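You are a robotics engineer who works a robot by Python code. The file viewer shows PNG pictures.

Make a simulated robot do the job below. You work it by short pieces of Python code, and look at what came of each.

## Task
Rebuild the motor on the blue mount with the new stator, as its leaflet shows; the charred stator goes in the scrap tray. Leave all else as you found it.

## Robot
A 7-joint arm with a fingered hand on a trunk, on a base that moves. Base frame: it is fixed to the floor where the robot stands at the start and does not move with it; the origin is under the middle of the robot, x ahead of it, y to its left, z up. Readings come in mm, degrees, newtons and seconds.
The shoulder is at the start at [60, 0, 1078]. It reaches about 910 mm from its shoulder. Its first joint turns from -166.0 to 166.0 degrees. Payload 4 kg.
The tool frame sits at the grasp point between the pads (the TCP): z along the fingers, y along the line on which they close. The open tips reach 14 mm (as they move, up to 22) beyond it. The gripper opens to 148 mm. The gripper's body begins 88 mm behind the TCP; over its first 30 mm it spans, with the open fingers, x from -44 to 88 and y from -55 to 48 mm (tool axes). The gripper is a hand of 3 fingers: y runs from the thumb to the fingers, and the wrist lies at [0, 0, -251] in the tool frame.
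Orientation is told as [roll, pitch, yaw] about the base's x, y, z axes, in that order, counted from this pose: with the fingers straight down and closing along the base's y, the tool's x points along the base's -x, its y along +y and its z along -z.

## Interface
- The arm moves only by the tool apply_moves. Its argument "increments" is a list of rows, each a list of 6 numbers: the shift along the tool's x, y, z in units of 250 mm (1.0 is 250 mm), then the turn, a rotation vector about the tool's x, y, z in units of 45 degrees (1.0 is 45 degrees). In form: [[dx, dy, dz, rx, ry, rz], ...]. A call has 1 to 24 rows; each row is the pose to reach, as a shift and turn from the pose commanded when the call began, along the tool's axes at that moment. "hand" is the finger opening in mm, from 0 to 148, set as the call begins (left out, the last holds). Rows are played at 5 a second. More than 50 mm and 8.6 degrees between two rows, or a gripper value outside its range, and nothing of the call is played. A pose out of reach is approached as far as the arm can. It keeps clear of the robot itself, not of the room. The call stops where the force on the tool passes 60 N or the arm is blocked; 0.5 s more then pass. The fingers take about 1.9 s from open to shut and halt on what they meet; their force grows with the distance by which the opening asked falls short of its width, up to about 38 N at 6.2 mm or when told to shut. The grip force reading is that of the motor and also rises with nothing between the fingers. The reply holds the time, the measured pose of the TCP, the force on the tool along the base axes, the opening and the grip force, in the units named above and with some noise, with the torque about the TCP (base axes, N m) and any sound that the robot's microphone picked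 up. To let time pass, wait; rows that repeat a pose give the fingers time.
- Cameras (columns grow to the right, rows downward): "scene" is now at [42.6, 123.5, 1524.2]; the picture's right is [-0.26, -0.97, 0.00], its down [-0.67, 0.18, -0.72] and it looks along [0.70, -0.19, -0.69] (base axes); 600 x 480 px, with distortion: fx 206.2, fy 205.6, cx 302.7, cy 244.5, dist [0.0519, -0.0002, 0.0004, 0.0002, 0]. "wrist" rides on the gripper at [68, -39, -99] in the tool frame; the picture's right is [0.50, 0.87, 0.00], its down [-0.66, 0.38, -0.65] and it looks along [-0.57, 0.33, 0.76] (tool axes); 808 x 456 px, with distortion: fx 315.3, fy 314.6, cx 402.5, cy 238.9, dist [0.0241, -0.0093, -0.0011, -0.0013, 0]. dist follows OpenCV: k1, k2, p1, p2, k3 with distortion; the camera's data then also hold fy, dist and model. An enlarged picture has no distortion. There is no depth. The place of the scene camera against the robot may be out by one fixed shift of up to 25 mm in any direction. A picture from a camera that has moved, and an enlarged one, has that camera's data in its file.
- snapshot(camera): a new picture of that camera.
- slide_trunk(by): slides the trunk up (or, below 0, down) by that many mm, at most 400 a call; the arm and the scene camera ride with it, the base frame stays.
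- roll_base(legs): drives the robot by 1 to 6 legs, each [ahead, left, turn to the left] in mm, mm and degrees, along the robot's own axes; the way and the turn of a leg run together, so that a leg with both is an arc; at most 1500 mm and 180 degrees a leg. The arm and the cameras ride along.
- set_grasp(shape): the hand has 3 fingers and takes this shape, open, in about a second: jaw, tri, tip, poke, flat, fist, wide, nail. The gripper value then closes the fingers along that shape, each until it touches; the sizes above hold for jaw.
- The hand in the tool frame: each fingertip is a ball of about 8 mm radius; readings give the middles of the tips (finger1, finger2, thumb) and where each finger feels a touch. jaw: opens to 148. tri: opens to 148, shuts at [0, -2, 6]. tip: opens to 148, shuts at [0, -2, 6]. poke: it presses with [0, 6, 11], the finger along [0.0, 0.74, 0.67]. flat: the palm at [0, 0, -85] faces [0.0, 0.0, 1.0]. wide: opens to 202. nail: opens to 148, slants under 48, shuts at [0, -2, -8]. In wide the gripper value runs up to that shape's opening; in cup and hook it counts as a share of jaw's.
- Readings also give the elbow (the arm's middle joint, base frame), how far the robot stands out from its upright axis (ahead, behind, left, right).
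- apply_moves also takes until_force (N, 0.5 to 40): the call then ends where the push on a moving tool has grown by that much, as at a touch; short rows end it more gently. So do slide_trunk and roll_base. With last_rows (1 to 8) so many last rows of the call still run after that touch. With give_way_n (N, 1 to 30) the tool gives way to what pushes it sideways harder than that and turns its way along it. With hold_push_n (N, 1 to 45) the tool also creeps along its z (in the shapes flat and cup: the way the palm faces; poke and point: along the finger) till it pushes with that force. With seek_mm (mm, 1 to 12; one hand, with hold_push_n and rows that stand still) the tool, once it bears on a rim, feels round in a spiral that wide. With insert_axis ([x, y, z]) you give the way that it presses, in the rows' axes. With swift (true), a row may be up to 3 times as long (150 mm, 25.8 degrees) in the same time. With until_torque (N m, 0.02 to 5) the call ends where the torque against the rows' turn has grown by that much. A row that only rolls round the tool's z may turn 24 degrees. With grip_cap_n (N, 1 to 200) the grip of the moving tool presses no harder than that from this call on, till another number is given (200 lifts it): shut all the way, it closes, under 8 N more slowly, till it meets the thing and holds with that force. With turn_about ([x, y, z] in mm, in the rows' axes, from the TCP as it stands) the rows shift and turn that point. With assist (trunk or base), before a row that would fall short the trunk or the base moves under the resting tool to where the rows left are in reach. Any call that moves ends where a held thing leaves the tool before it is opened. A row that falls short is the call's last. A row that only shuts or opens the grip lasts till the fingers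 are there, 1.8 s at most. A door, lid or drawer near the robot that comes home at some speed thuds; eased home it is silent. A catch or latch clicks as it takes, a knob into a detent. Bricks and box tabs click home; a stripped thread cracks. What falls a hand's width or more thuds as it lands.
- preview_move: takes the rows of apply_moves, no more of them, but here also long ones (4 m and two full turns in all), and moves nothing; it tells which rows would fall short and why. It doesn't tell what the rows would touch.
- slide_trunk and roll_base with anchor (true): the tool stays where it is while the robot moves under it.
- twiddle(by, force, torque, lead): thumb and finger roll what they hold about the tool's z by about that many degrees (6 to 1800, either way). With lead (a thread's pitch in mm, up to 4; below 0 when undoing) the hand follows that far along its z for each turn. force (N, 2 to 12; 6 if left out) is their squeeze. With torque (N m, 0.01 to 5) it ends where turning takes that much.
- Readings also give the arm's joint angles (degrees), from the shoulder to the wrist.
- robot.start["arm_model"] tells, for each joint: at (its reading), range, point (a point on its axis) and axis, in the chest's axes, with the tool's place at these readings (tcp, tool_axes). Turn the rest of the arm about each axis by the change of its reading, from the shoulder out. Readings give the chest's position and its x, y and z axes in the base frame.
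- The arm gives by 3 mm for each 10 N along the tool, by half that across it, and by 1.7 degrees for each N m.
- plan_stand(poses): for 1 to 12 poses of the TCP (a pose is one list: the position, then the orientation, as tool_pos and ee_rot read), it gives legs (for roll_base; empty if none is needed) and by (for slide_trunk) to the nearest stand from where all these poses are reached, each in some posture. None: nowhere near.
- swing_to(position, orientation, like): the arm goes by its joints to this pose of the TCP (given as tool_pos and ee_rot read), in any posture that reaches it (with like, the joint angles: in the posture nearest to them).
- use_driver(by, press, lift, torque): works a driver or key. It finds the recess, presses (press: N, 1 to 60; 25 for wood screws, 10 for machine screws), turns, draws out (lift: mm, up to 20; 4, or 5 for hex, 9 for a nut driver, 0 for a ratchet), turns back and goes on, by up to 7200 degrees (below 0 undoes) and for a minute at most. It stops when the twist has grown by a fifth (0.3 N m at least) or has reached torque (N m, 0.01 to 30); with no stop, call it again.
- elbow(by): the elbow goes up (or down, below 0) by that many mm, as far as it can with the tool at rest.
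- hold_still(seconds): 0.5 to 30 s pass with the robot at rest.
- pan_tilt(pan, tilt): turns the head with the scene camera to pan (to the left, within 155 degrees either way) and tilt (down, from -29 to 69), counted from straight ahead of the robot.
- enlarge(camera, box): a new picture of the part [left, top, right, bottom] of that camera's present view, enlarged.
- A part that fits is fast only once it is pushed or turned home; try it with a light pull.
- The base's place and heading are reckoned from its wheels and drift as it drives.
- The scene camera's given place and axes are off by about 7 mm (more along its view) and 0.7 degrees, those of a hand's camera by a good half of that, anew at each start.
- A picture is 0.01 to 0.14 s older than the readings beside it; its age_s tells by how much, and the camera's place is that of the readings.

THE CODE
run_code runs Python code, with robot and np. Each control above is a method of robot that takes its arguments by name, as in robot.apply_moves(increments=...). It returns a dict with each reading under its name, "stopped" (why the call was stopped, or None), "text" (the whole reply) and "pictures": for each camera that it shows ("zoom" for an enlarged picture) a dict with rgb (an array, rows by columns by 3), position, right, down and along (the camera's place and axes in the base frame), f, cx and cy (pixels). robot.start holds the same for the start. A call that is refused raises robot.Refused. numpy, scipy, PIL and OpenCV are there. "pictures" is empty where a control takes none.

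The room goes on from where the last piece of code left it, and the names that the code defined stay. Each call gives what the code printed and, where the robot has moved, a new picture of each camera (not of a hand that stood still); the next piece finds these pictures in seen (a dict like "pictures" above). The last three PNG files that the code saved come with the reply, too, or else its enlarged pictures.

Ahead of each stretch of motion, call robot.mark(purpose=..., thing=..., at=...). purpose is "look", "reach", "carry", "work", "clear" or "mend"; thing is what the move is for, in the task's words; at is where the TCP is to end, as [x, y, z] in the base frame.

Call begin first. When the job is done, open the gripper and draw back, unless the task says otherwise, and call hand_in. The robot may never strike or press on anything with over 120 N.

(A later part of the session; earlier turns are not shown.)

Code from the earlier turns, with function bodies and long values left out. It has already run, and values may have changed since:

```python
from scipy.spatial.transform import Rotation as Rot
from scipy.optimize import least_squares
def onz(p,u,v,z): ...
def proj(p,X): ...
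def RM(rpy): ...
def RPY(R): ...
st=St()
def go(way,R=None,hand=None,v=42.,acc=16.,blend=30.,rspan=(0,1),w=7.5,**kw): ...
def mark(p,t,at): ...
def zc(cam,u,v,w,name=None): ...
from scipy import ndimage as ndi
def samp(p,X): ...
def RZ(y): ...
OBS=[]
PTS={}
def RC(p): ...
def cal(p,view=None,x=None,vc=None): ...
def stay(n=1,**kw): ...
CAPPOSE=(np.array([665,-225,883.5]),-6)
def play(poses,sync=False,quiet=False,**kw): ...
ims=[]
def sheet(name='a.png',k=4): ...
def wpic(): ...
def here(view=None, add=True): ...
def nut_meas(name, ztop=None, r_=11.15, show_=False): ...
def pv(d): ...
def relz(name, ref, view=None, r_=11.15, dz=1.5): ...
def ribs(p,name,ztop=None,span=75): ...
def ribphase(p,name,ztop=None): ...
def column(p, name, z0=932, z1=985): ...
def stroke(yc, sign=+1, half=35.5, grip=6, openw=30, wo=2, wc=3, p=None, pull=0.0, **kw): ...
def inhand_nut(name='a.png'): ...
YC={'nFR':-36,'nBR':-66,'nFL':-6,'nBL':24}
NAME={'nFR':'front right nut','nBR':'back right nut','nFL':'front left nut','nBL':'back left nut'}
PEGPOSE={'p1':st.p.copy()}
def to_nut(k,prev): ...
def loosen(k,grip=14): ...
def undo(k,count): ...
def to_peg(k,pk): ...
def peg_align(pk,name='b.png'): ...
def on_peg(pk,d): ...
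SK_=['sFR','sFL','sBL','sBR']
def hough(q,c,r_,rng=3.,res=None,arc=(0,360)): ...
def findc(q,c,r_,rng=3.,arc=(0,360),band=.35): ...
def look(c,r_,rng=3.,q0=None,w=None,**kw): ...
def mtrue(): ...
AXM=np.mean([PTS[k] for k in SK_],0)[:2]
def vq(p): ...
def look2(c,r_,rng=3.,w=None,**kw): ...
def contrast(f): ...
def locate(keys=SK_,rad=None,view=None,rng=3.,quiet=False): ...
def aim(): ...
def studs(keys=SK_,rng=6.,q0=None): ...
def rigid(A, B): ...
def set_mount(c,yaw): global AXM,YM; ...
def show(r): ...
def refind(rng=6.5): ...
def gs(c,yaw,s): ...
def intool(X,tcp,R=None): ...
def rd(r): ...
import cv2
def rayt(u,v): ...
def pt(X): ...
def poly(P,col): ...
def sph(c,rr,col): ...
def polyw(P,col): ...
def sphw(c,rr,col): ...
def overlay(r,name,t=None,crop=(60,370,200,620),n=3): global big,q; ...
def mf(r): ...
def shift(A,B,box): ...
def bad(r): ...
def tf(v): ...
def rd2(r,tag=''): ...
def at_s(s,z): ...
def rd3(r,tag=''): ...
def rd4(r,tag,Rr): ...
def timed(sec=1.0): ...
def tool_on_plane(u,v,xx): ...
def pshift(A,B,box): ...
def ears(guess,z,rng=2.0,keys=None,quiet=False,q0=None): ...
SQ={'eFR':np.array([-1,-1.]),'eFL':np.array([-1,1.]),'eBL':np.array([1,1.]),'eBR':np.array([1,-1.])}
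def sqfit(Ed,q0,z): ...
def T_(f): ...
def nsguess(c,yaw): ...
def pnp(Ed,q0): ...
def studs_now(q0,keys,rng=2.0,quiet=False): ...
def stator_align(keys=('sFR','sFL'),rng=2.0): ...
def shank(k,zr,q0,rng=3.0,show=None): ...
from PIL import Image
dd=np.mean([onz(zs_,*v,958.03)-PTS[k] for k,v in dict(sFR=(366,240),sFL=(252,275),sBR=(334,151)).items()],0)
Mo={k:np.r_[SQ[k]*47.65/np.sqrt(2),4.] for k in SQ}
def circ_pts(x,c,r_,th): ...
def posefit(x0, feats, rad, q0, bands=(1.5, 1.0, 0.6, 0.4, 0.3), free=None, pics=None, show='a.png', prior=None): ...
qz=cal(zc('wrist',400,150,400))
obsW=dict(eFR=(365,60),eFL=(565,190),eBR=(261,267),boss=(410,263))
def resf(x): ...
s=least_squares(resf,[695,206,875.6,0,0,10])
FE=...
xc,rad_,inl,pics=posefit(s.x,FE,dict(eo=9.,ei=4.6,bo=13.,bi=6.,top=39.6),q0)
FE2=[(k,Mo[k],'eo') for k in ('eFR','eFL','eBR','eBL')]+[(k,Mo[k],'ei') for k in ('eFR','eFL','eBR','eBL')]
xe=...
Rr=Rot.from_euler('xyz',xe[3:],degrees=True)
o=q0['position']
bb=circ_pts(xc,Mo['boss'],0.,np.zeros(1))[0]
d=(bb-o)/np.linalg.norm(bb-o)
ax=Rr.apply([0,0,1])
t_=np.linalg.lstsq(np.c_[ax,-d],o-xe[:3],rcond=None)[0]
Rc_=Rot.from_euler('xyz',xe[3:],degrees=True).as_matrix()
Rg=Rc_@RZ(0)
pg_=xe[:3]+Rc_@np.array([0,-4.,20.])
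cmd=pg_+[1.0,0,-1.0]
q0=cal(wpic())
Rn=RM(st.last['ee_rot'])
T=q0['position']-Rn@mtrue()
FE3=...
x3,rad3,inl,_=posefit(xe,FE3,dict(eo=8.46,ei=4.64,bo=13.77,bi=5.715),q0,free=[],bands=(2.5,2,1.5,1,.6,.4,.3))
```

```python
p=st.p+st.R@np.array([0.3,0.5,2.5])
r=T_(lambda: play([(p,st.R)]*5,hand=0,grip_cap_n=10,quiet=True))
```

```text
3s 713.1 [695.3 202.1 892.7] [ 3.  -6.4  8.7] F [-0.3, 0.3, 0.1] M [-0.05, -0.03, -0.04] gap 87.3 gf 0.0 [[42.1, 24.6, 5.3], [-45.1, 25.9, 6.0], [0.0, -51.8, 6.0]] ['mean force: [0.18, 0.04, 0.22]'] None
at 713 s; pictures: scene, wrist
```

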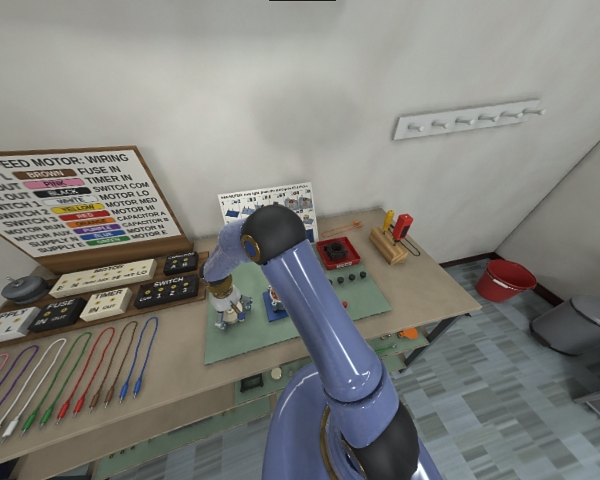

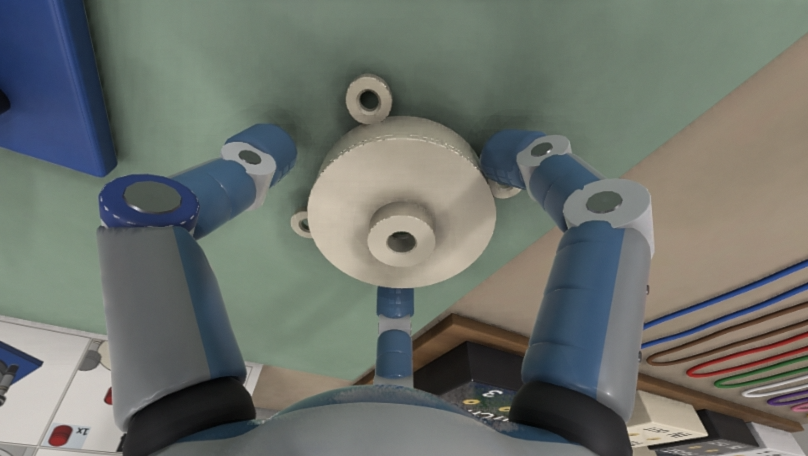

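```python
r=T_(lambda: stay(2,hand=0,grip_cap_n=10,quiet=True))
if r['gripper_force']>7 and 68<r['finger_gap']<80:
    mark('carry','front cover',[721.8,19.6,961])
    p=st.p.copy()
    r=T_(lambda: play([(p+Rc_@[0,0,3.],st.R),(p+Rc_@[0,0,9.],st.R),(p+Rc_@[0,0,18.],st.R)],quiet=True))
```

```text
9s 714.1 [695.4 202.2 892.5] [ 3.  -6.4  8.7] F [0.0, -0.1, 0.2] M [-0.02, 0.0, -0.02] gap 73.9 gf 9.9 [[38.4, 22.3, 5.8], [-39.6, 23.1, 5.6], [0.5, -43.9, 5.9]] ['mean force: [-0.55, -0.26, 0.17]', 'touch: [[34.1, 18.4, 5.4], [-34.9, 20.1, 5.9], [-0.9, -39.1, 6.2]]'] None
4s 715.1 [694.2 201.  912.3] [ 3.  -6.5  8.7] F [0.0, -0.1, -0.8] M [0.01, 0.0, 0.02] gap 73.9 gf 10.2 [[38.4, 22.3, 5.8], [-39.6, 23.1, 5.6], [0.5, -43.9, 5.9]] ['touch: [[34.0, 19.0, 6.2], [-35.7, 20.2, 6.3], [-1.7, -39.4, 5.8]]'] None
at 715 s; pictures: scene, wrist
```

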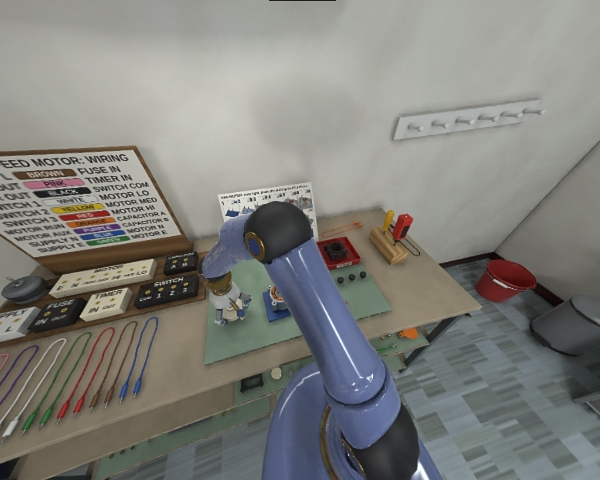

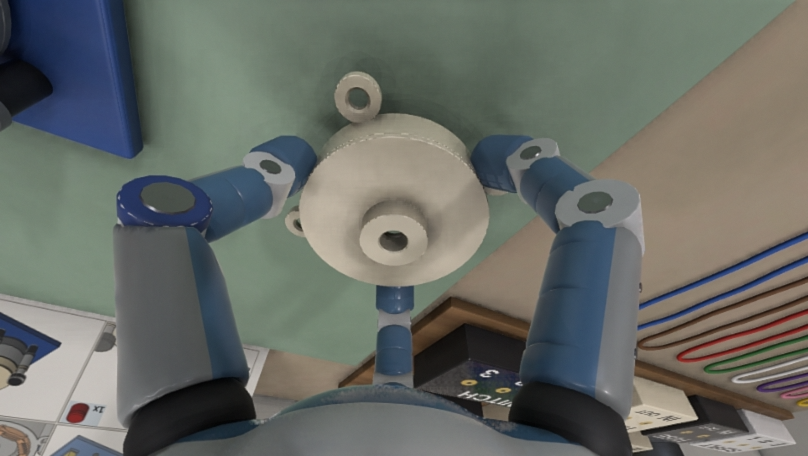

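```python
q0=cal(wpic()); Rn=RM(st.last['ee_rot']); T=q0['position']-Rn@mtrue()
qz=cal(zc('wrist',395,160,400,'b.png'))
Mo['boss']=np.array([0,0,30.16])
obsW=dict(eFR=(358,97),eBR=(297,222),boss=(394,240))
x0=np.r_[T+Rn@[0,3,20],3,-6.4,8.7]
def resf(x):
    Rr=Rot.from_euler('xyz',x[3:6],degrees=True)
    return np.r_[np.concatenate([proj(q0,x[:3]+Rr.apply(Mo[k]))[0]-v for k,v in obsW.items()]),(x-x0)*.3]
s=least_squares(resf,x0); print(np.round(s.x,2),np.round(s.fun,1))
FE4=[(k,Mo[k],'eo') for k in ('eFR','eBR','eFL')]+[('eFR',Mo['eFR'],'ei'),('eBR',Mo['eBR'],'ei'),('boss',Mo['boss'],'bo'),('boss',Mo['boss'],'bi')]
CR=dict(eo=8.46,ei=4.64,bo=13.77,bi=5.715)
x4,rad3,inl,pics=posefit(s.x,FE4,CR,q0,free=[],bands=(1.0,.8,.6,.4,.3,.25))
def rel(x,T,Rn):
    Rb=Rot.from_euler('xyz',x[3:],degrees=True).as_matrix(); return Rn.T@(x[:3]-T),Rn.T@Rb
CIN=rel(x4,T,Rn)
print(np.round(x4,2),inl,'rim centre in tool',CIN[0],'rel rot',np.degrees(Rot.from_matrix(RZ(0)@CIN[1]).as_rotvec()))
```

```text
[696.02 202.6  893.52  -0.    -5.43   7.82] [ 0.2 -0.1  0.3  0.3 -0.3 -0.1  0.1 -1.2  0.3 -0.9  0.3 -0.3]
[695.35 203.16 894.39   1.4   -4.66   8.59] [32, 28, 30, 6, 33, 41, 89] rim centre in tool [ 0.5  -0.17 17.92] rel rot [-1.61  1.84 -0.18]
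at 715 s; pictures: b.png, a.png
```

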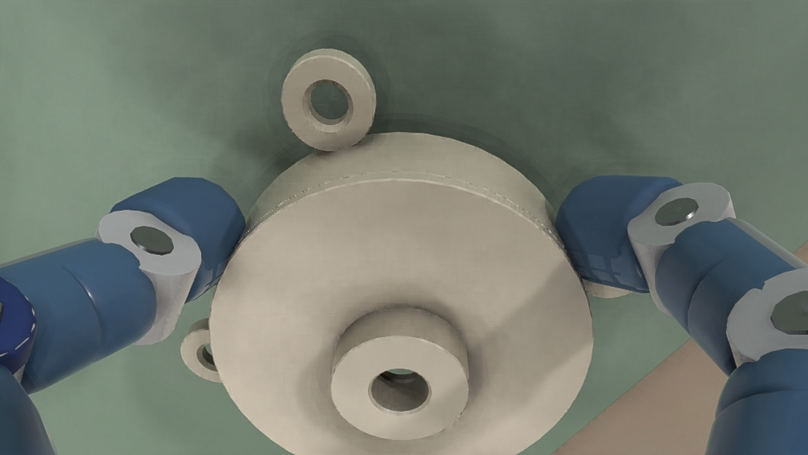

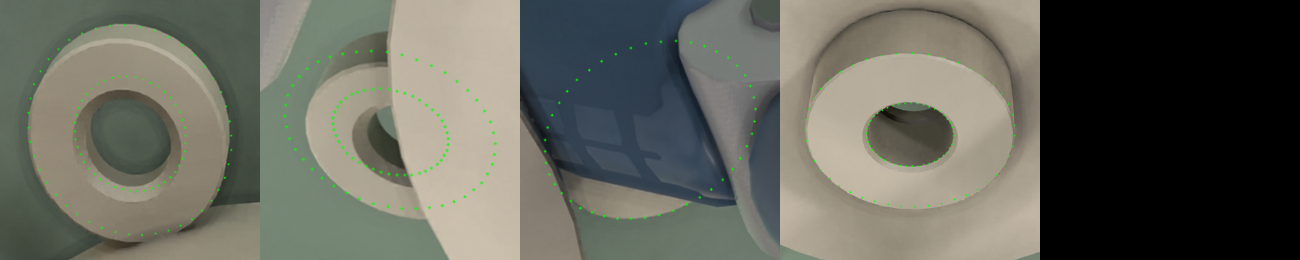

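```python
obsW=dict(eFR=(328.5,103),eBR=(216,354),boss=(400,388))
def resf(x):
    Rr=Rot.from_euler('xyz',x[3:6],degrees=True)
    return np.r_[np.concatenate([proj(qz,x[:3]+Rr.apply(Mo[k]))[0]-v for k,v in obsW.items()]),(x-x0)*.1]
s=least_squares(resf,x0); print(np.round(s.x,2),np.round(s.fun,1))
x4,rad3,inl,pics=posefit(s.x,FE4,CR,q0,free=[],bands=(.5,.4,.3,.3,.25,.25))
CIN=rel(x4,T,Rn)
print(np.round(x4,2),inl,'rim centre in tool',CIN[0],'rel rot',np.degrees(Rot.from_matrix(RZ(0)@CIN[1]).as_rotvec()))
```

```text
[695.88 204.24 893.2    2.61  -5.13   9.7 ] [ 0.   0.   0.   0.  -0.  -0.   0.  -0.2  0.1 -0.   0.1  0.1]
[696.28 204.45 893.54   2.55  -5.17   9.84] [32, 42, 17, 84, 20, 41, 90] rim centre in tool [-0.51  0.9  18.95] rel rot [-0.33  1.38  1.07]
at 715 s; pictures: a.png
```

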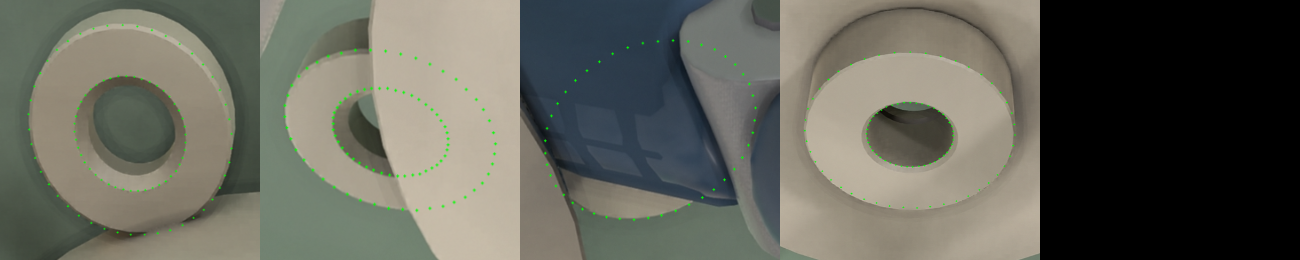

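```python
Rcv=Rot.from_euler('z',YM,degrees=True).as_matrix()@CIN[1].T
def tcp_for(c): return np.array(c,float)-Rcv@CIN[0]
pt_=tcp_for(np.r_[AXM,1010.]); print(pt_,RPY(Rcv))
mark('carry','front cover',tcp_for(np.r_[AXM,941.5]))
r=T_(lambda: go([[696,190,1032],[pt_[0],pt_[1]+15,1032],pt_],Rcv,rspan=(0.02,.7),quiet=True))
def cover_pose(q0,bands=(.5,.4,.3,.25),show='a.png'):
    Rn=RM(st.last['ee_rot']); T=q0['position']-Rn@mtrue()
    x0=np.r_[T+Rn@CIN[0],Rot.from_matrix(Rn@CIN[1]).as_euler('xyz',degrees=True)]
    x,_,inl,_=posefit(x0,FE4,CR,q0,free=[],bands=bands,show=show)
    c=rel(x,T,Rn); print('T',np.round(T,2),'cover',np.round(x,2),inl,'in tool',np.round(c[0],2),np.round(np.degrees(Rot.from_matrix(RZ(0)@c[1]).as_rotvec()),2))
    return x
q0=cal(wpic()); x5=cover_pose(q0)
ims.clear(); Sd=studs_now(q0,['sFR','sFL','sBR'],2.5); sheet('b.png')
```

```text
[ 720.23   22.35 1028.93] [ 0.34 -1.38 11.83]
4s 717.4 [ 719.6   21.4 1029.7] [ 0.6 -1.6 11.9] F [0.1, 0.4, -0.6] M [0.01, -0.01, 0.0] gap 73.8 gf 9.7 [[38.6, 20.6, 5.6], [-39.6, 23.1, 5.6], [0.5, -43.9, 5.9]] ['touch: [[33.8, 19.2, 5.7], [-36.4, 20.6, 5.4], [-0.4, -39.0, 5.9]]'] None
T [ 719.89   21.92 1029.91] cover [ 721.03   23.3  1011.14    0.28   -0.33   12.99] [28, 37, 20, 78, 21, 38, 84] in tool [-0.88  0.92 18.81] [-0.3   1.28  1.08]
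  sFR [695.65 -16.72 958.03] [-0.01  0.11] r 1.95 116 ct 33 True
  sFL [680.43  49.17 958.03] [-0.17  0.32] r 1.98 120 ct 257 True
  sBR [761.86  -3.58 958.03] [ 0.52 -1.81] r 2.00 97 ct 2 False
at 717 s; pictures: scene, wrist, a.png, b.png
```

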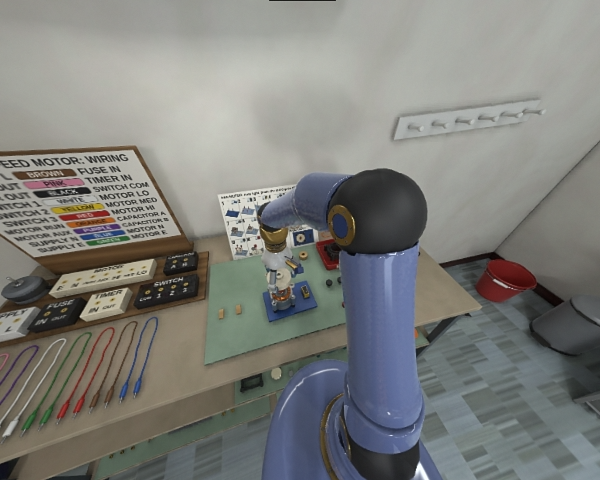

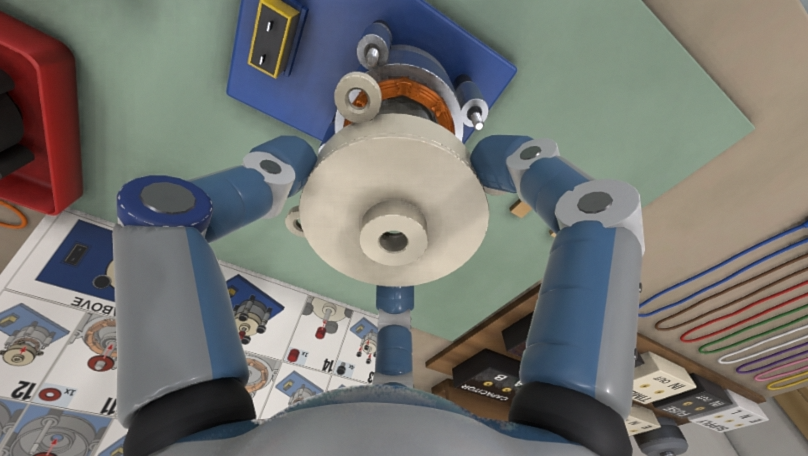

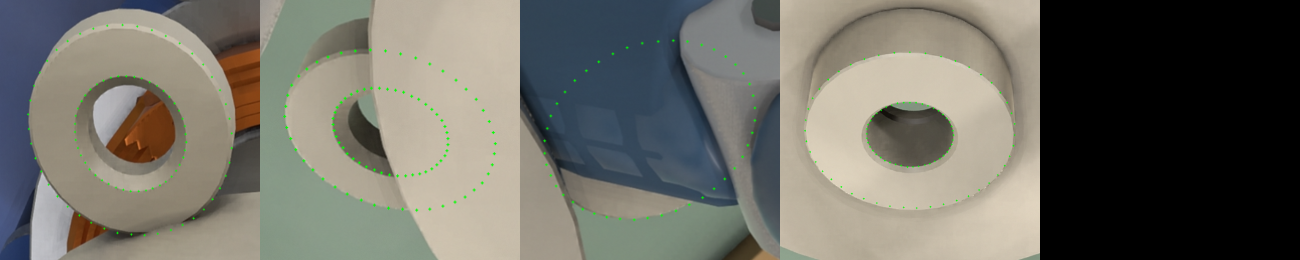

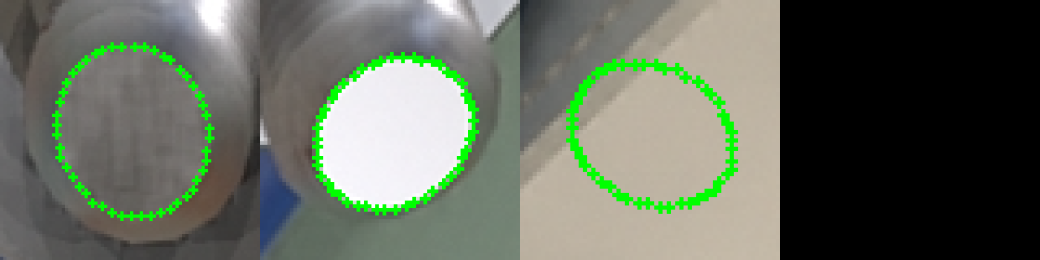

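```python
x,y=st.p[0],st.p[1]+0.4
zs=list(np.arange(1024,982.9,-4.1))
r=T_(lambda: play([(np.array([x,y,z]),st.R) for z in zs],quiet=True,until_force=3))
q0=cal(wpic()); x5=cover_pose(q0)
ims.clear(); Sd=studs_now(q0,['sFR','sFL'],2.5); sheet('b.png')
```

```text
8s 720.0 [720.   22.6 981.8] [ 0.5 -1.6 12. ] F [0.0, 0.2, -1.4] M [-0.02, 0.01, 0.01] gap 73.8 gf 10.1 [[38.6, 20.6, 5.6], [-39.6, 23.1, 5.6], [0.5, -43.9, 5.9]] ['touch: [[33.9, 18.2, 6.6], [-36.4, 20.2, 5.0], [-0.5, -38.2, 5.8]]'] None
T [719.82  23.37 982.23] cover [721.2   24.65 963.56   0.3   -0.78  13.16] [33, 38, 23, 79, 20, 23, 35] in tool [-1.09  0.8  18.72] [-0.18  0.83  1.15]
  sFR [696.55 -16.48 958.03] [0.89 0.35] r 1.99 88 ct 45 True
  sFL [678.05  51.06 958.03] [-2.55  2.21] r 1.94 93 ct 2 False
at 720 s; pictures: scene, wrist, a.png, b.png
```

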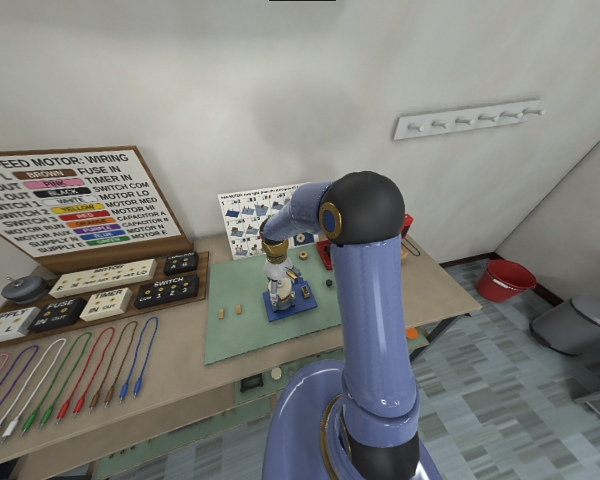

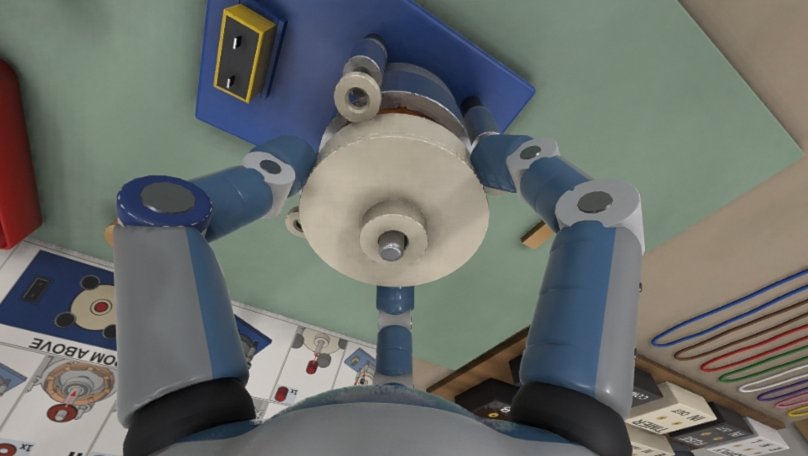

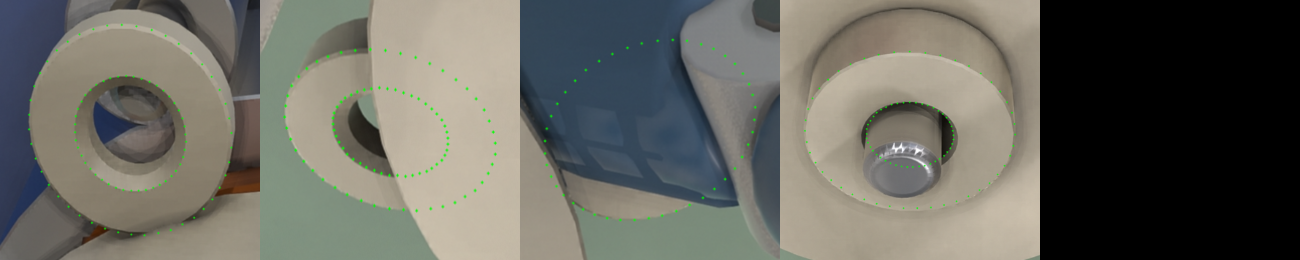

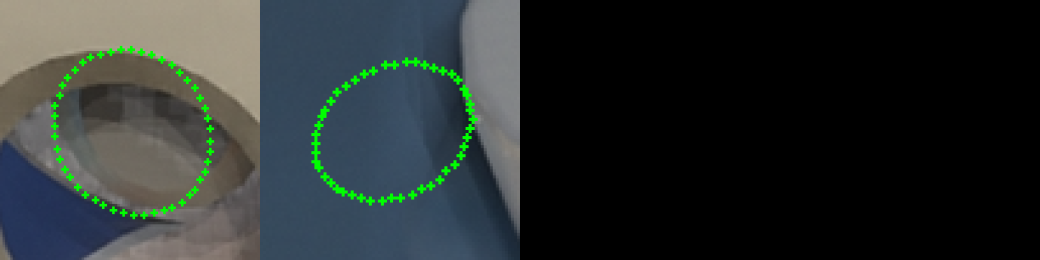

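```python
f=look(np.r_[AXM,1001.6],3.2,2.0,q0=q0); print(f['c'],f['r'],f['inl'], 'boss',circ_pts(x5,Mo['boss'],0.,np.zeros(1))); ims.clear()
x,y=st.p[0],st.p[1]-0.9
zs=[982,979.5,977,974.5,972]
r=T_(lambda: play([(np.array([x,y,z]),st.R) for z in zs],quiet=True,until_force=3))
q0=cal(wpic()); x5=cover_pose(q0)
```

```text
[ 721.06   23.59 1001.6 ] 3.2548039446625427 117 boss [[720.84  24.4  993.72]]
3s 721.3 [720.7  22.5 972.7] [ 0.5 -1.6 11.9] F [0.1, -0.4, -1.2] M [0.0, 0.02, -0.02] gap 73.8 gf 9.7 [[38.6, 20.6, 5.6], [-39.6, 23.1, 5.6], [0.5, -43.9, 5.9]] ['touch: [[33.7, 19.9, 5.8], [-36.0, 19.7, 5.1], [-1.2, -39.1, 6.2]]'] None
T [718.82  21.86 972.64] cover [719.99  23.15 954.05   0.36  -0.62  13.08] [33, 40, 14, 75, 22, 41, 21] in tool [-0.89  0.87 18.63] [-0.12  0.99  1.17]
at 721 s; pictures: scene, wrist, a.png
```

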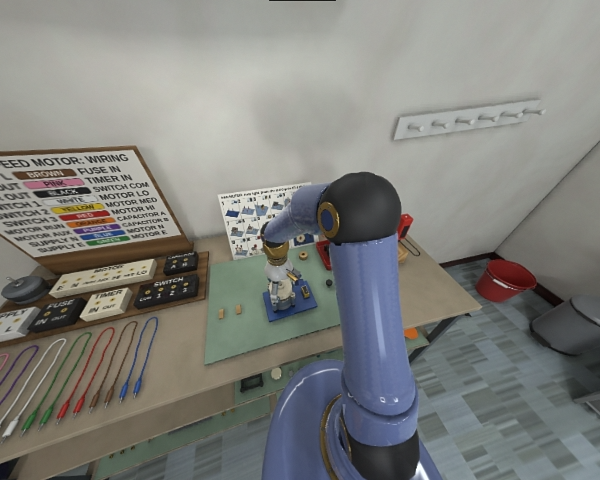

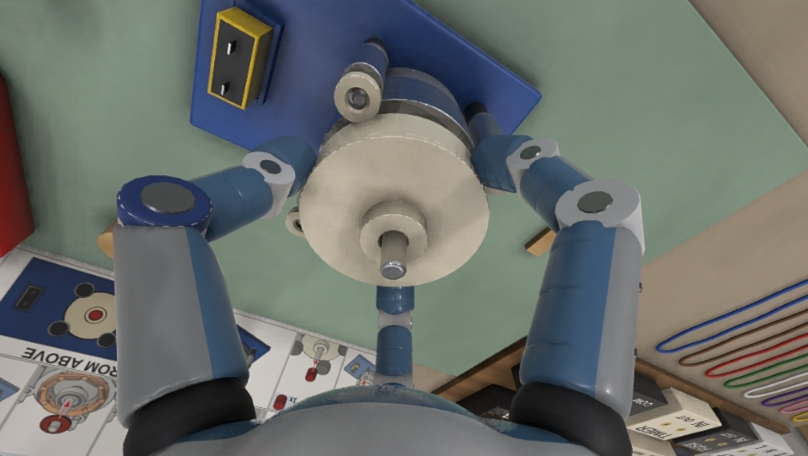

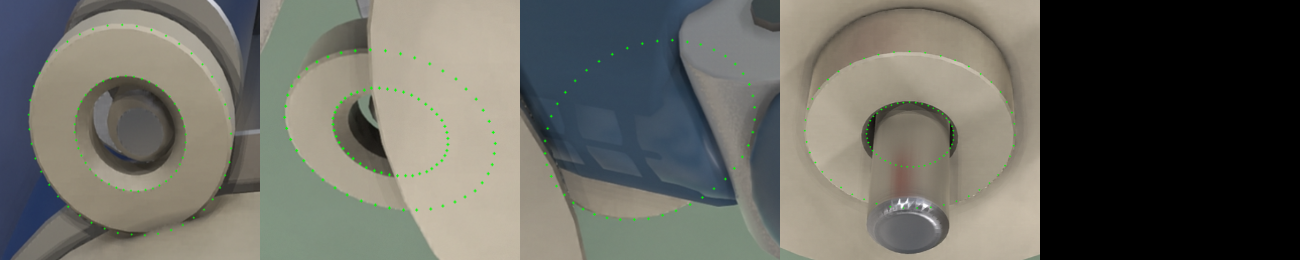

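```python
zs=[969.5,967,964.5,962.5,961]
r=T_(lambda: play([(np.array([x,y,z]),st.R) for z in zs],quiet=True,until_force=4))
q0=cal(wpic()); x5=cover_pose(q0)
ims.clear(); Sd=studs_now(q0,['sFR'],2.0); sheet('b.png')
```

```text
13s 723.4 [717.8  21.9 963.3] [ 0.3 -1.6 11.4] F [-4.4, -0.1, 2.8] M [-0.05, 0.05, -0.21] gap 75.8 gf 9.9 [[36.2, 21.3, 6.0], [-41.5, 27.7, 6.1], [-0.4, -46.2, 6.3]] ['touch: [-, [-39.0, 34.0, 5.8], -]'] stopped in row 5: the force on the tool changed by as much as was asked; the commanded pose now lies on the row's line, as far along as the tool got
T [717.39  21.26 963.11] cover [718.03  22.17 944.39   0.14   0.44  12.97] [25, 29, 19, 27, 12, 21, 26] in tool [-0.29  0.67 18.74] [-0.14  2.05  1.56]
  sFR [696.37 -17.23 958.03] [ 0.72 -0.4 ] r 1.95 116 ct 33 True
at 723 s; pictures: scene, wrist, a.png, b.png
```

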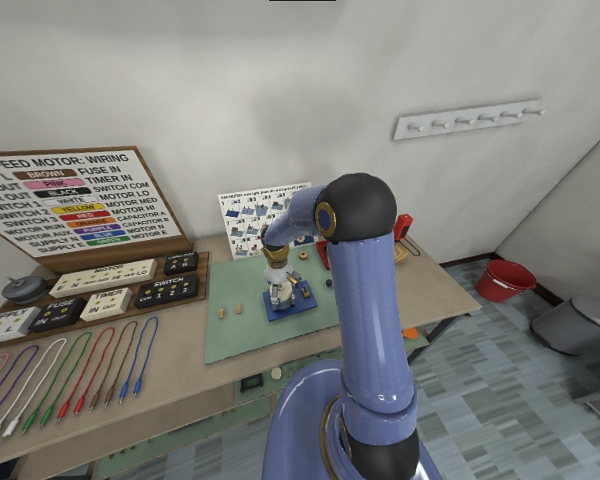

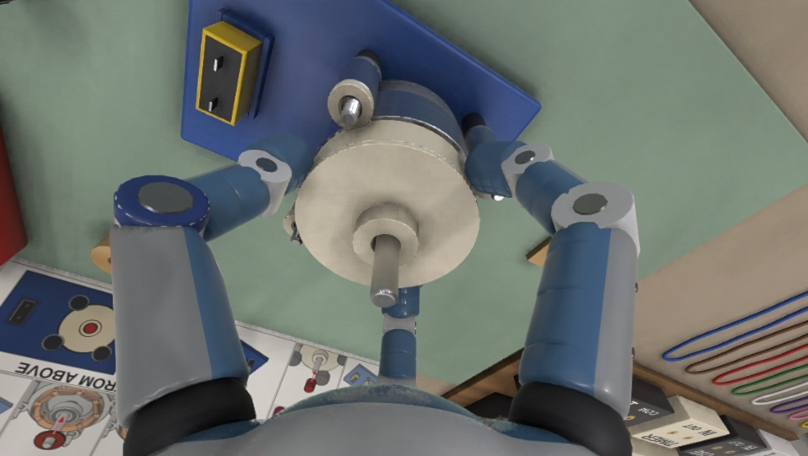

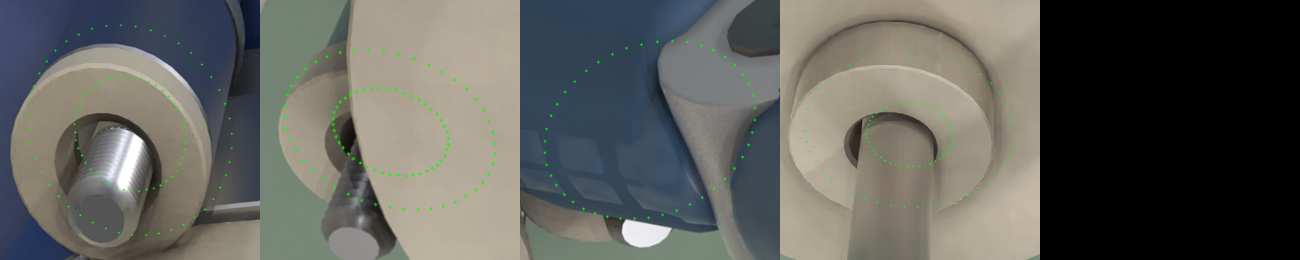

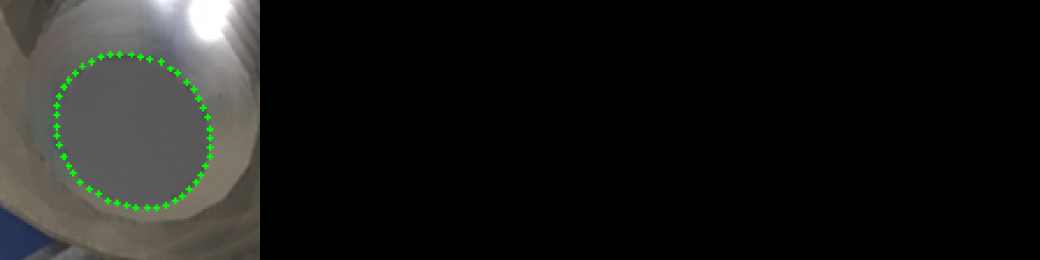

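```python
mark('clear','front cover',[719,21,1024])
R1_=st.R.copy(); Rn=RZ(11.5); p=st.p.copy()
ps=[(p,R1_),(p+[0,0,3],R1_),(np.array([719.5,21.5,980.]),Rn),(np.array([719.5,21.5,1004.]),Rn),(np.array([719.5,21.5,1024.]),Rn)]
r=T_(lambda: play(ps,quiet=True,hand=100))
q0=cal(wpic()); ims.clear(); Sd=studs_now(q0,SK_,2.5); sheet('b.png'); print(sqfit(Sd,q0,958.03))
zc('wrist',400,140,270,'z1.png');
```

```text
12s 725.9 [ 717.2   20.7 1024.4] [ 0.2 -0.6 11.8] F [0.8, 0.1, -0.4] M [0.0, 0.02, -0.03] gap 98.3 gf 0.0 [[49.7, 29.5, 6.3], [-50.2, 28.6, 6.0], [0.0, -58.6, 5.7]] [] None
  sFR [695.23 -16.93 958.03] [-0.43 -0.1 ] r 1.95 120 ct 201 True
  sFL [679.83  48.41 958.03] [-0.77 -0.44] r 1.96 120 ct 237 True
  sBL [745.08  63.76 958.03] [-1.21 -0.15] r 1.95 120 ct 110 True
  sBR [760.44  -1.53 958.03] [-0.9   0.24] r 1.95 120 ct 127 True
(array([720.48,  23.7 ]), np.float64(957.1933039159287), np.float64(13.25611784904511), np.float64(0.04601882712465095))
at 726 s; pictures: scene, wrist, b.png, z1.png
```

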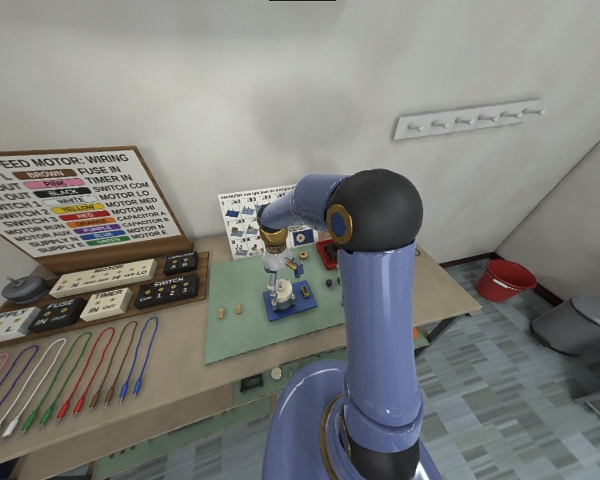

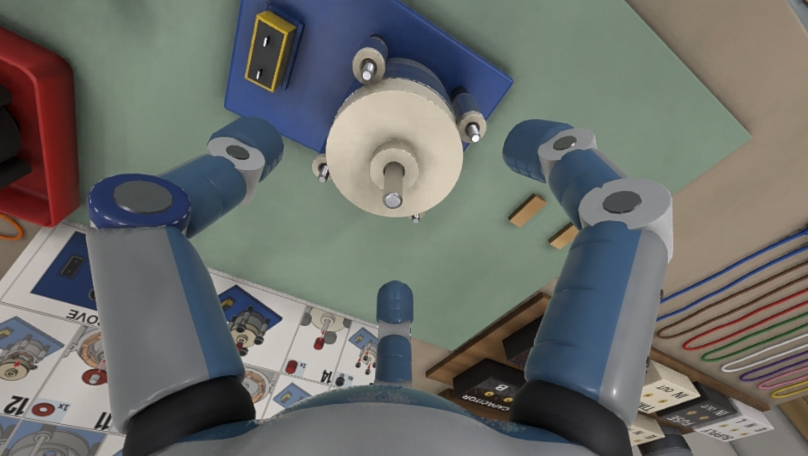

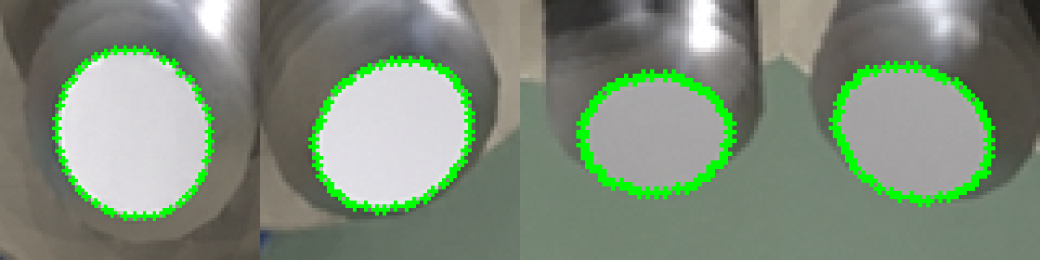

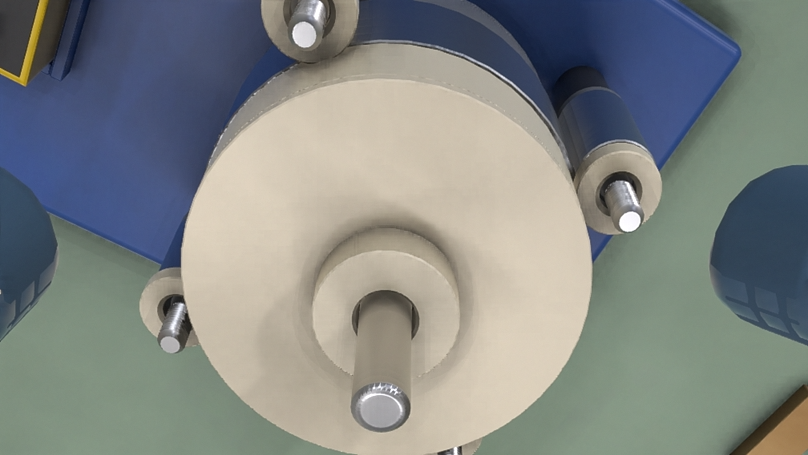

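```python
c,z,yw,res=sqfit(Sd,q0,958.03)
FE5=[(k,Mo[k],'eo') for k in ('eFR','eBR','eFL')]+[(k,Mo[k],'ei') for k in ('eFR','eBR','eFL')]+[('boss',Mo['boss'],'bo'),('boss',Mo['boss'],'bi')]
qz=cal(zc('wrist',400,140,270))
obsW=dict(eFL=(620,193),eBR=(175,309),boss=(386,318),eFR=(309,11))
x0=np.r_[c,z-17,0,0,yw]
def resf(x):
    Rr=Rot.from_euler('xyz',x[3:6],degrees=True)
    return np.r_[np.concatenate([proj(qz,x[:3]+Rr.apply(Mo[k]))[0]-v for k,v in obsW.items()]),(x-x0)*.3]
s=least_squares(resf,x0); print(np.round(s.x,2),np.round(s.fun,1))
x6,_,inl,_=posefit(s.x,FE5,CR,q0,free=[],bands=(.5,.4,.3,.3,.25,.25)); print(np.round(x6,2),inl,'rim below stud tips',z-x6[2])
ps_=robot.snapshot(camera='scene')['pictures']['scene']; uv=proj(ps_,np.r_[AXM,935])[0]
zc('scene',uv[0],uv[1],60,'z3.png');
```

```text
[719.78  22.45 941.52  -0.97   0.96  12.59] [-1.5  0.1  1.3  0.7 -0.3  1.2  0.5 -1.7 -0.2 -0.4  0.4 -0.3  0.3 -0.2]
[720.2   23.08 941.14  -0.09   0.33  13.04] [57, 41, 43, 70, 36, 72, 45, 12] rim below stud tips 16.049604643802468
at 726 s; pictures: a.png, z3.png
```

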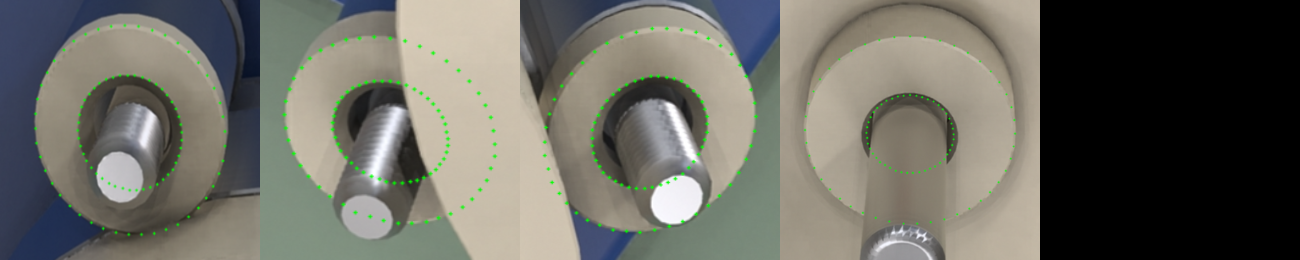

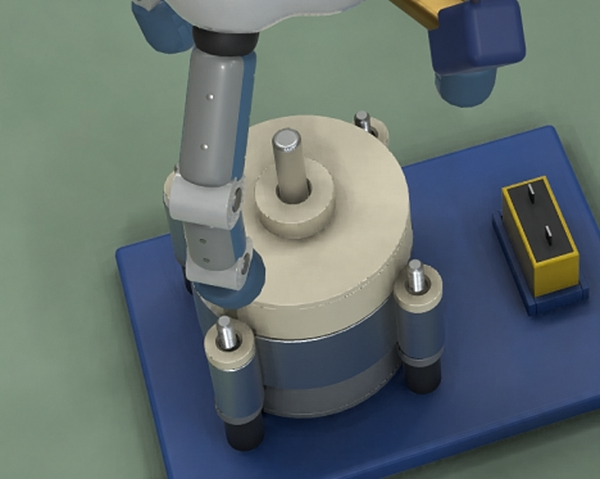

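```python
PV={k:v for k,v in globals().items() if isinstance(v,dict) and 'rgb' in v and 'position' in v}
tiles=[];names=[]
for k,v in PV.items():
    pos=np.array(v['position'])
    if pos[2]<1300 and abs(pos[1])<130 and 560<pos[0]<800:
        im=cv2.resize(v['rgb'],(202,114)); cv2.putText(im,k,(2,14),cv2.FONT_HERSHEY_SIMPLEX,.5,(255,255,0),2); tiles.append(im); names.append(k)
tiles+=[np.zeros((114,202,3),np.uint8)]*(-len(tiles)%8)
Image.fromarray(np.vstack([np.hstack(tiles[i:i+8]) for i in range(0,len(tiles),8)])).save('a.png')
print(names)
from collections import Counter
print(Counter([(o_[1]) for o_ in OBS]))
print([(o_[0],o_[1]) for o_ in OBS if o_[0][0] in 'se'])
```

```text
['a', 'q', 'Wc', 'C1', 'C2', 'C3', 'C4', 'C5', 'L1', 'Wd', 'D1', 'D2', 'D3', 'D4', 'E1', 'F1', 'G1', 'G2', 'H1', 'I1', 'J1', 'N1', 'N2', 'N3', 'N4', 'N5', 'N6', 'N7', 'O1', 'O2', 'P1', 'P2', 'P3', 'P4', 'base', 'q0', 'PZ', 'ST1', 'BLK_k', 'ST2', 'qc', 'qk', 'a0', 'pz', 'qz']
Counter({'c': 9, 'i': 7, 'd': 6, 'l': 4, 'm': 3, 'f': 2, 'g': 2, 'h': 2, 'o': 2, 'e': 1})
[('eFR', 'c'), ('eFL', 'c'), ('eBL', 'c'), ('eBR', 'c'), ('eFR', 'd'), ('eFL', 'd'), ('eFL', 'e'), ('eFL', 'f'), ('eFL', 'i'), ('sFR', 'l'), ('sFL', 'l'), ('sBL', 'l'), ('sBR', 'l'), ('sFR', 'm'), ('sFL', 'm'), ('sBR', 'm'), ('sFL', 'o'), ('sBL', 'o')]
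at 726 s; pictures: a.png
```

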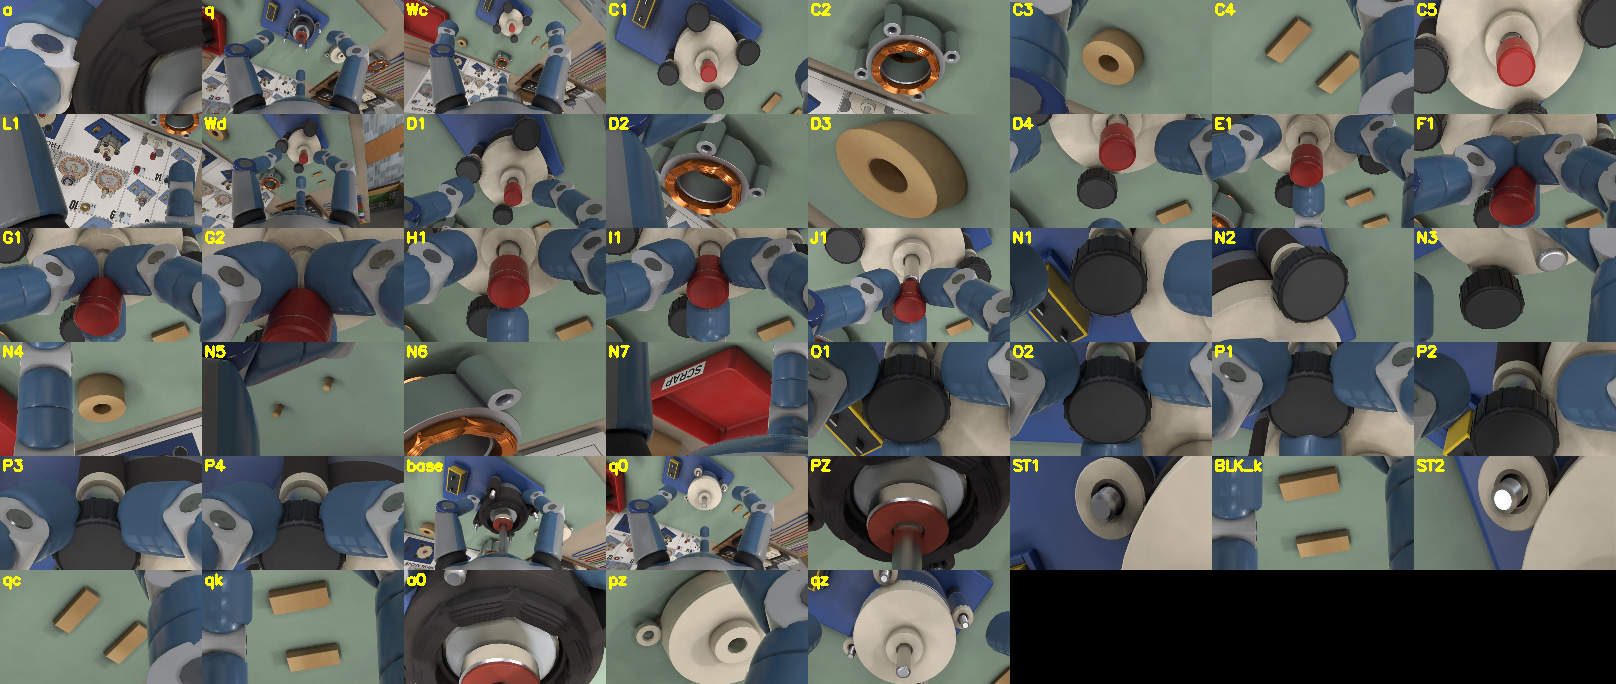

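```python
for view in ('l','m'):
    P_={o_[0]:o_[2] for o_ in OBS if o_[1]==view and o_[0][0]=='s'}; UV={o_[0]:o_[3] for o_ in OBS if o_[1]==view and o_[0][0]=='s'}
    Q_={k:cal(v) for k,v in P_.items()}; o=np.mean([q['position'] for q in Q_.values()],0)
    for q in Q_.values(): q['position']=o
    qq=list(Q_.values())[0]
    Sd_={'e'+k[1:]:onz(Q_[k],*UV[k],958.03) for k in Q_}
    c_,z_,y_,res=sqfit(Sd_,qq,958.03); print(view,o,c_,z_,y_,res)
    ks=[k for k in ('eFR','eBR','eFL') if k in Sd_]
    FEo=[(k,Mo[k],'eo') for k in ks]+[(k,Mo[k],'ei') for k in ks]
    for dz in (16,18):
        xo,_,inl,_=posefit(np.r_[c_,z_-dz,0,0,y_],FEo,CR,qq,free=[],pics={'e'+k[1:]:q for k,q in Q_.items() if 'e'+k[1:] in ks},bands=(1.2,.8,.5,.4,.3,.3,.25,.25),show='%s.png'%view); print(np.round(xo,2),inl,z_-xo[2])
FEo=[(k,Mo[k],'eo') for k in ('eFR','eBR','eFL')]+[(k,Mo[k],'ei') for k in ('eFR','eBR','eFL')]
xo,_,inl,_=posefit(x6,FEo,CR,q0,free=[],bands=(.5,.4,.3,.3,.25,.25),show=None); print('now',np.round(xo,2),inl,z-xo[2])
```

```text
l [ 632.79  -44.84 1097.8 ] [698.86   2.73] 958.0733170174616 9.141711026381133 0.03548958041769339
[699.46   2.26 941.92  -0.23   0.24   9.05] [48, 38, 23, 72, 25, 67] 16.15628694303041
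[699.25   2.09 941.07  -0.75   2.14   8.9 ] [46, 18, 30, 72, 20, 63] 16.999024690944907
m [ 628.69  -46.14 1071.1 ] [697.02   2.62] 957.8154357618449 9.134431834139804 0.008717093388489423
[697.52   2.57 942.66   1.06   0.27   9.42] [42, 29, 12, 67, 25, 28] 15.150754096051855
[697.33   2.39 939.32   0.06  -0.65   9.33] [45, 14, 12, 5, 33, 22] 18.492949499947713
now [720.2   23.1  941.15  -0.12   0.16  13.06] [55, 38, 51, 70, 45, 74] 16.045002754155917
at 726 s; pictures: l.png, m.png
```

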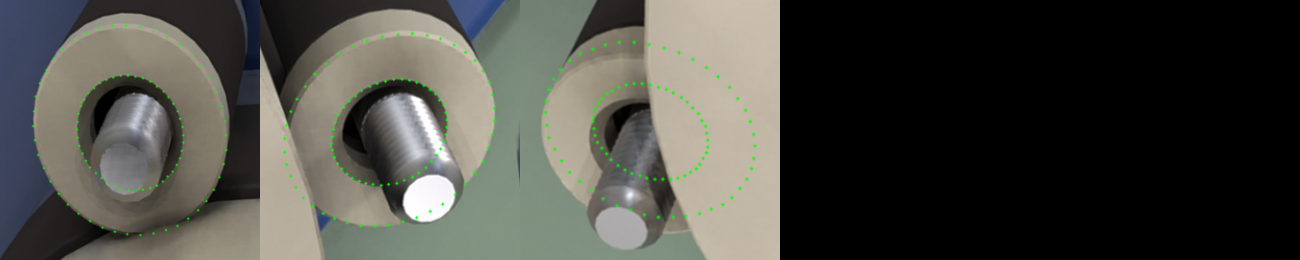

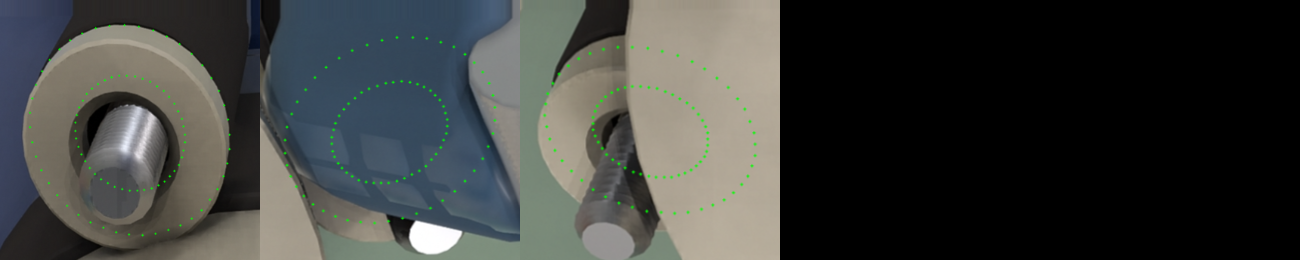

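```python
set_mount([720.6,23.65],13.2)
print(PEGPOSE,NAME,YC,CAPPOSE)
uv=proj(ps_,[770,-240,890])[0]; zc('scene',uv[0],uv[1],100,'z3.png');
```

```text
{'p1': array([ 753.56, -189.08,  899.04]), 'p2': array([ 760.9 , -239.12,  899.  ]), 'p3': array([ 769.24, -286.65,  900.02]), 'p4': array([ 776.79, -336.59,  898.28])} {'nFR': 'front right nut', 'nBR': 'back right nut', 'nFL': 'front left nut', 'nBL': 'back left nut'} {'nFR': -36, 'nBR': -66, 'nFL': -6, 'nBL': 24} (array([ 665. , -225. ,  883.5]), -6)
at 726 s; pictures: z3.png
```

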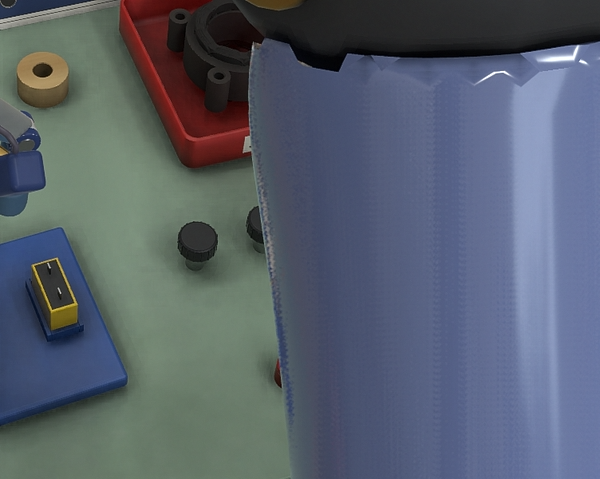

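```python
pzs=zc('scene',uv[0],uv[1],100); sc_=dict(pzs); sc_['position']=np.array(sc_['position'])-dd
n1=onz(sc_,198,238,898.); print(n1, n1[:2]-PTS['p1'][:2])
mark('reach','front right nut',[n1[0],n1[1]-2,900])
r=robot.set_grasp(shape='tip'); st.last=r
r=T_(lambda: go([[735,-75,1024],[n1[0],n1[1]-2,985],[n1[0],n1[1]-2,932]],RZ(-19),hand=42,blend=35,rspan=(.1,.9),quiet=True))
zc('wrist',394,160,200,'z1.png');
```

```text
[ 778.62 -167.7   898.  ] [24.25 19.31]
3s 729.1 [ 777.3 -169.7  932. ] [  0.3  -0.1 -19. ] F [0.2, 0.5, -0.1] M [0.03, 0.0, -0.02] gap 42.3 gf 0.1 [[23.5, 14.6, 6.5], [-24.3, 13.9, 6.3], [0.5, -30.8, 5.3]] [] None
at 729 s; pictures: scene, wrist, z1.png
```

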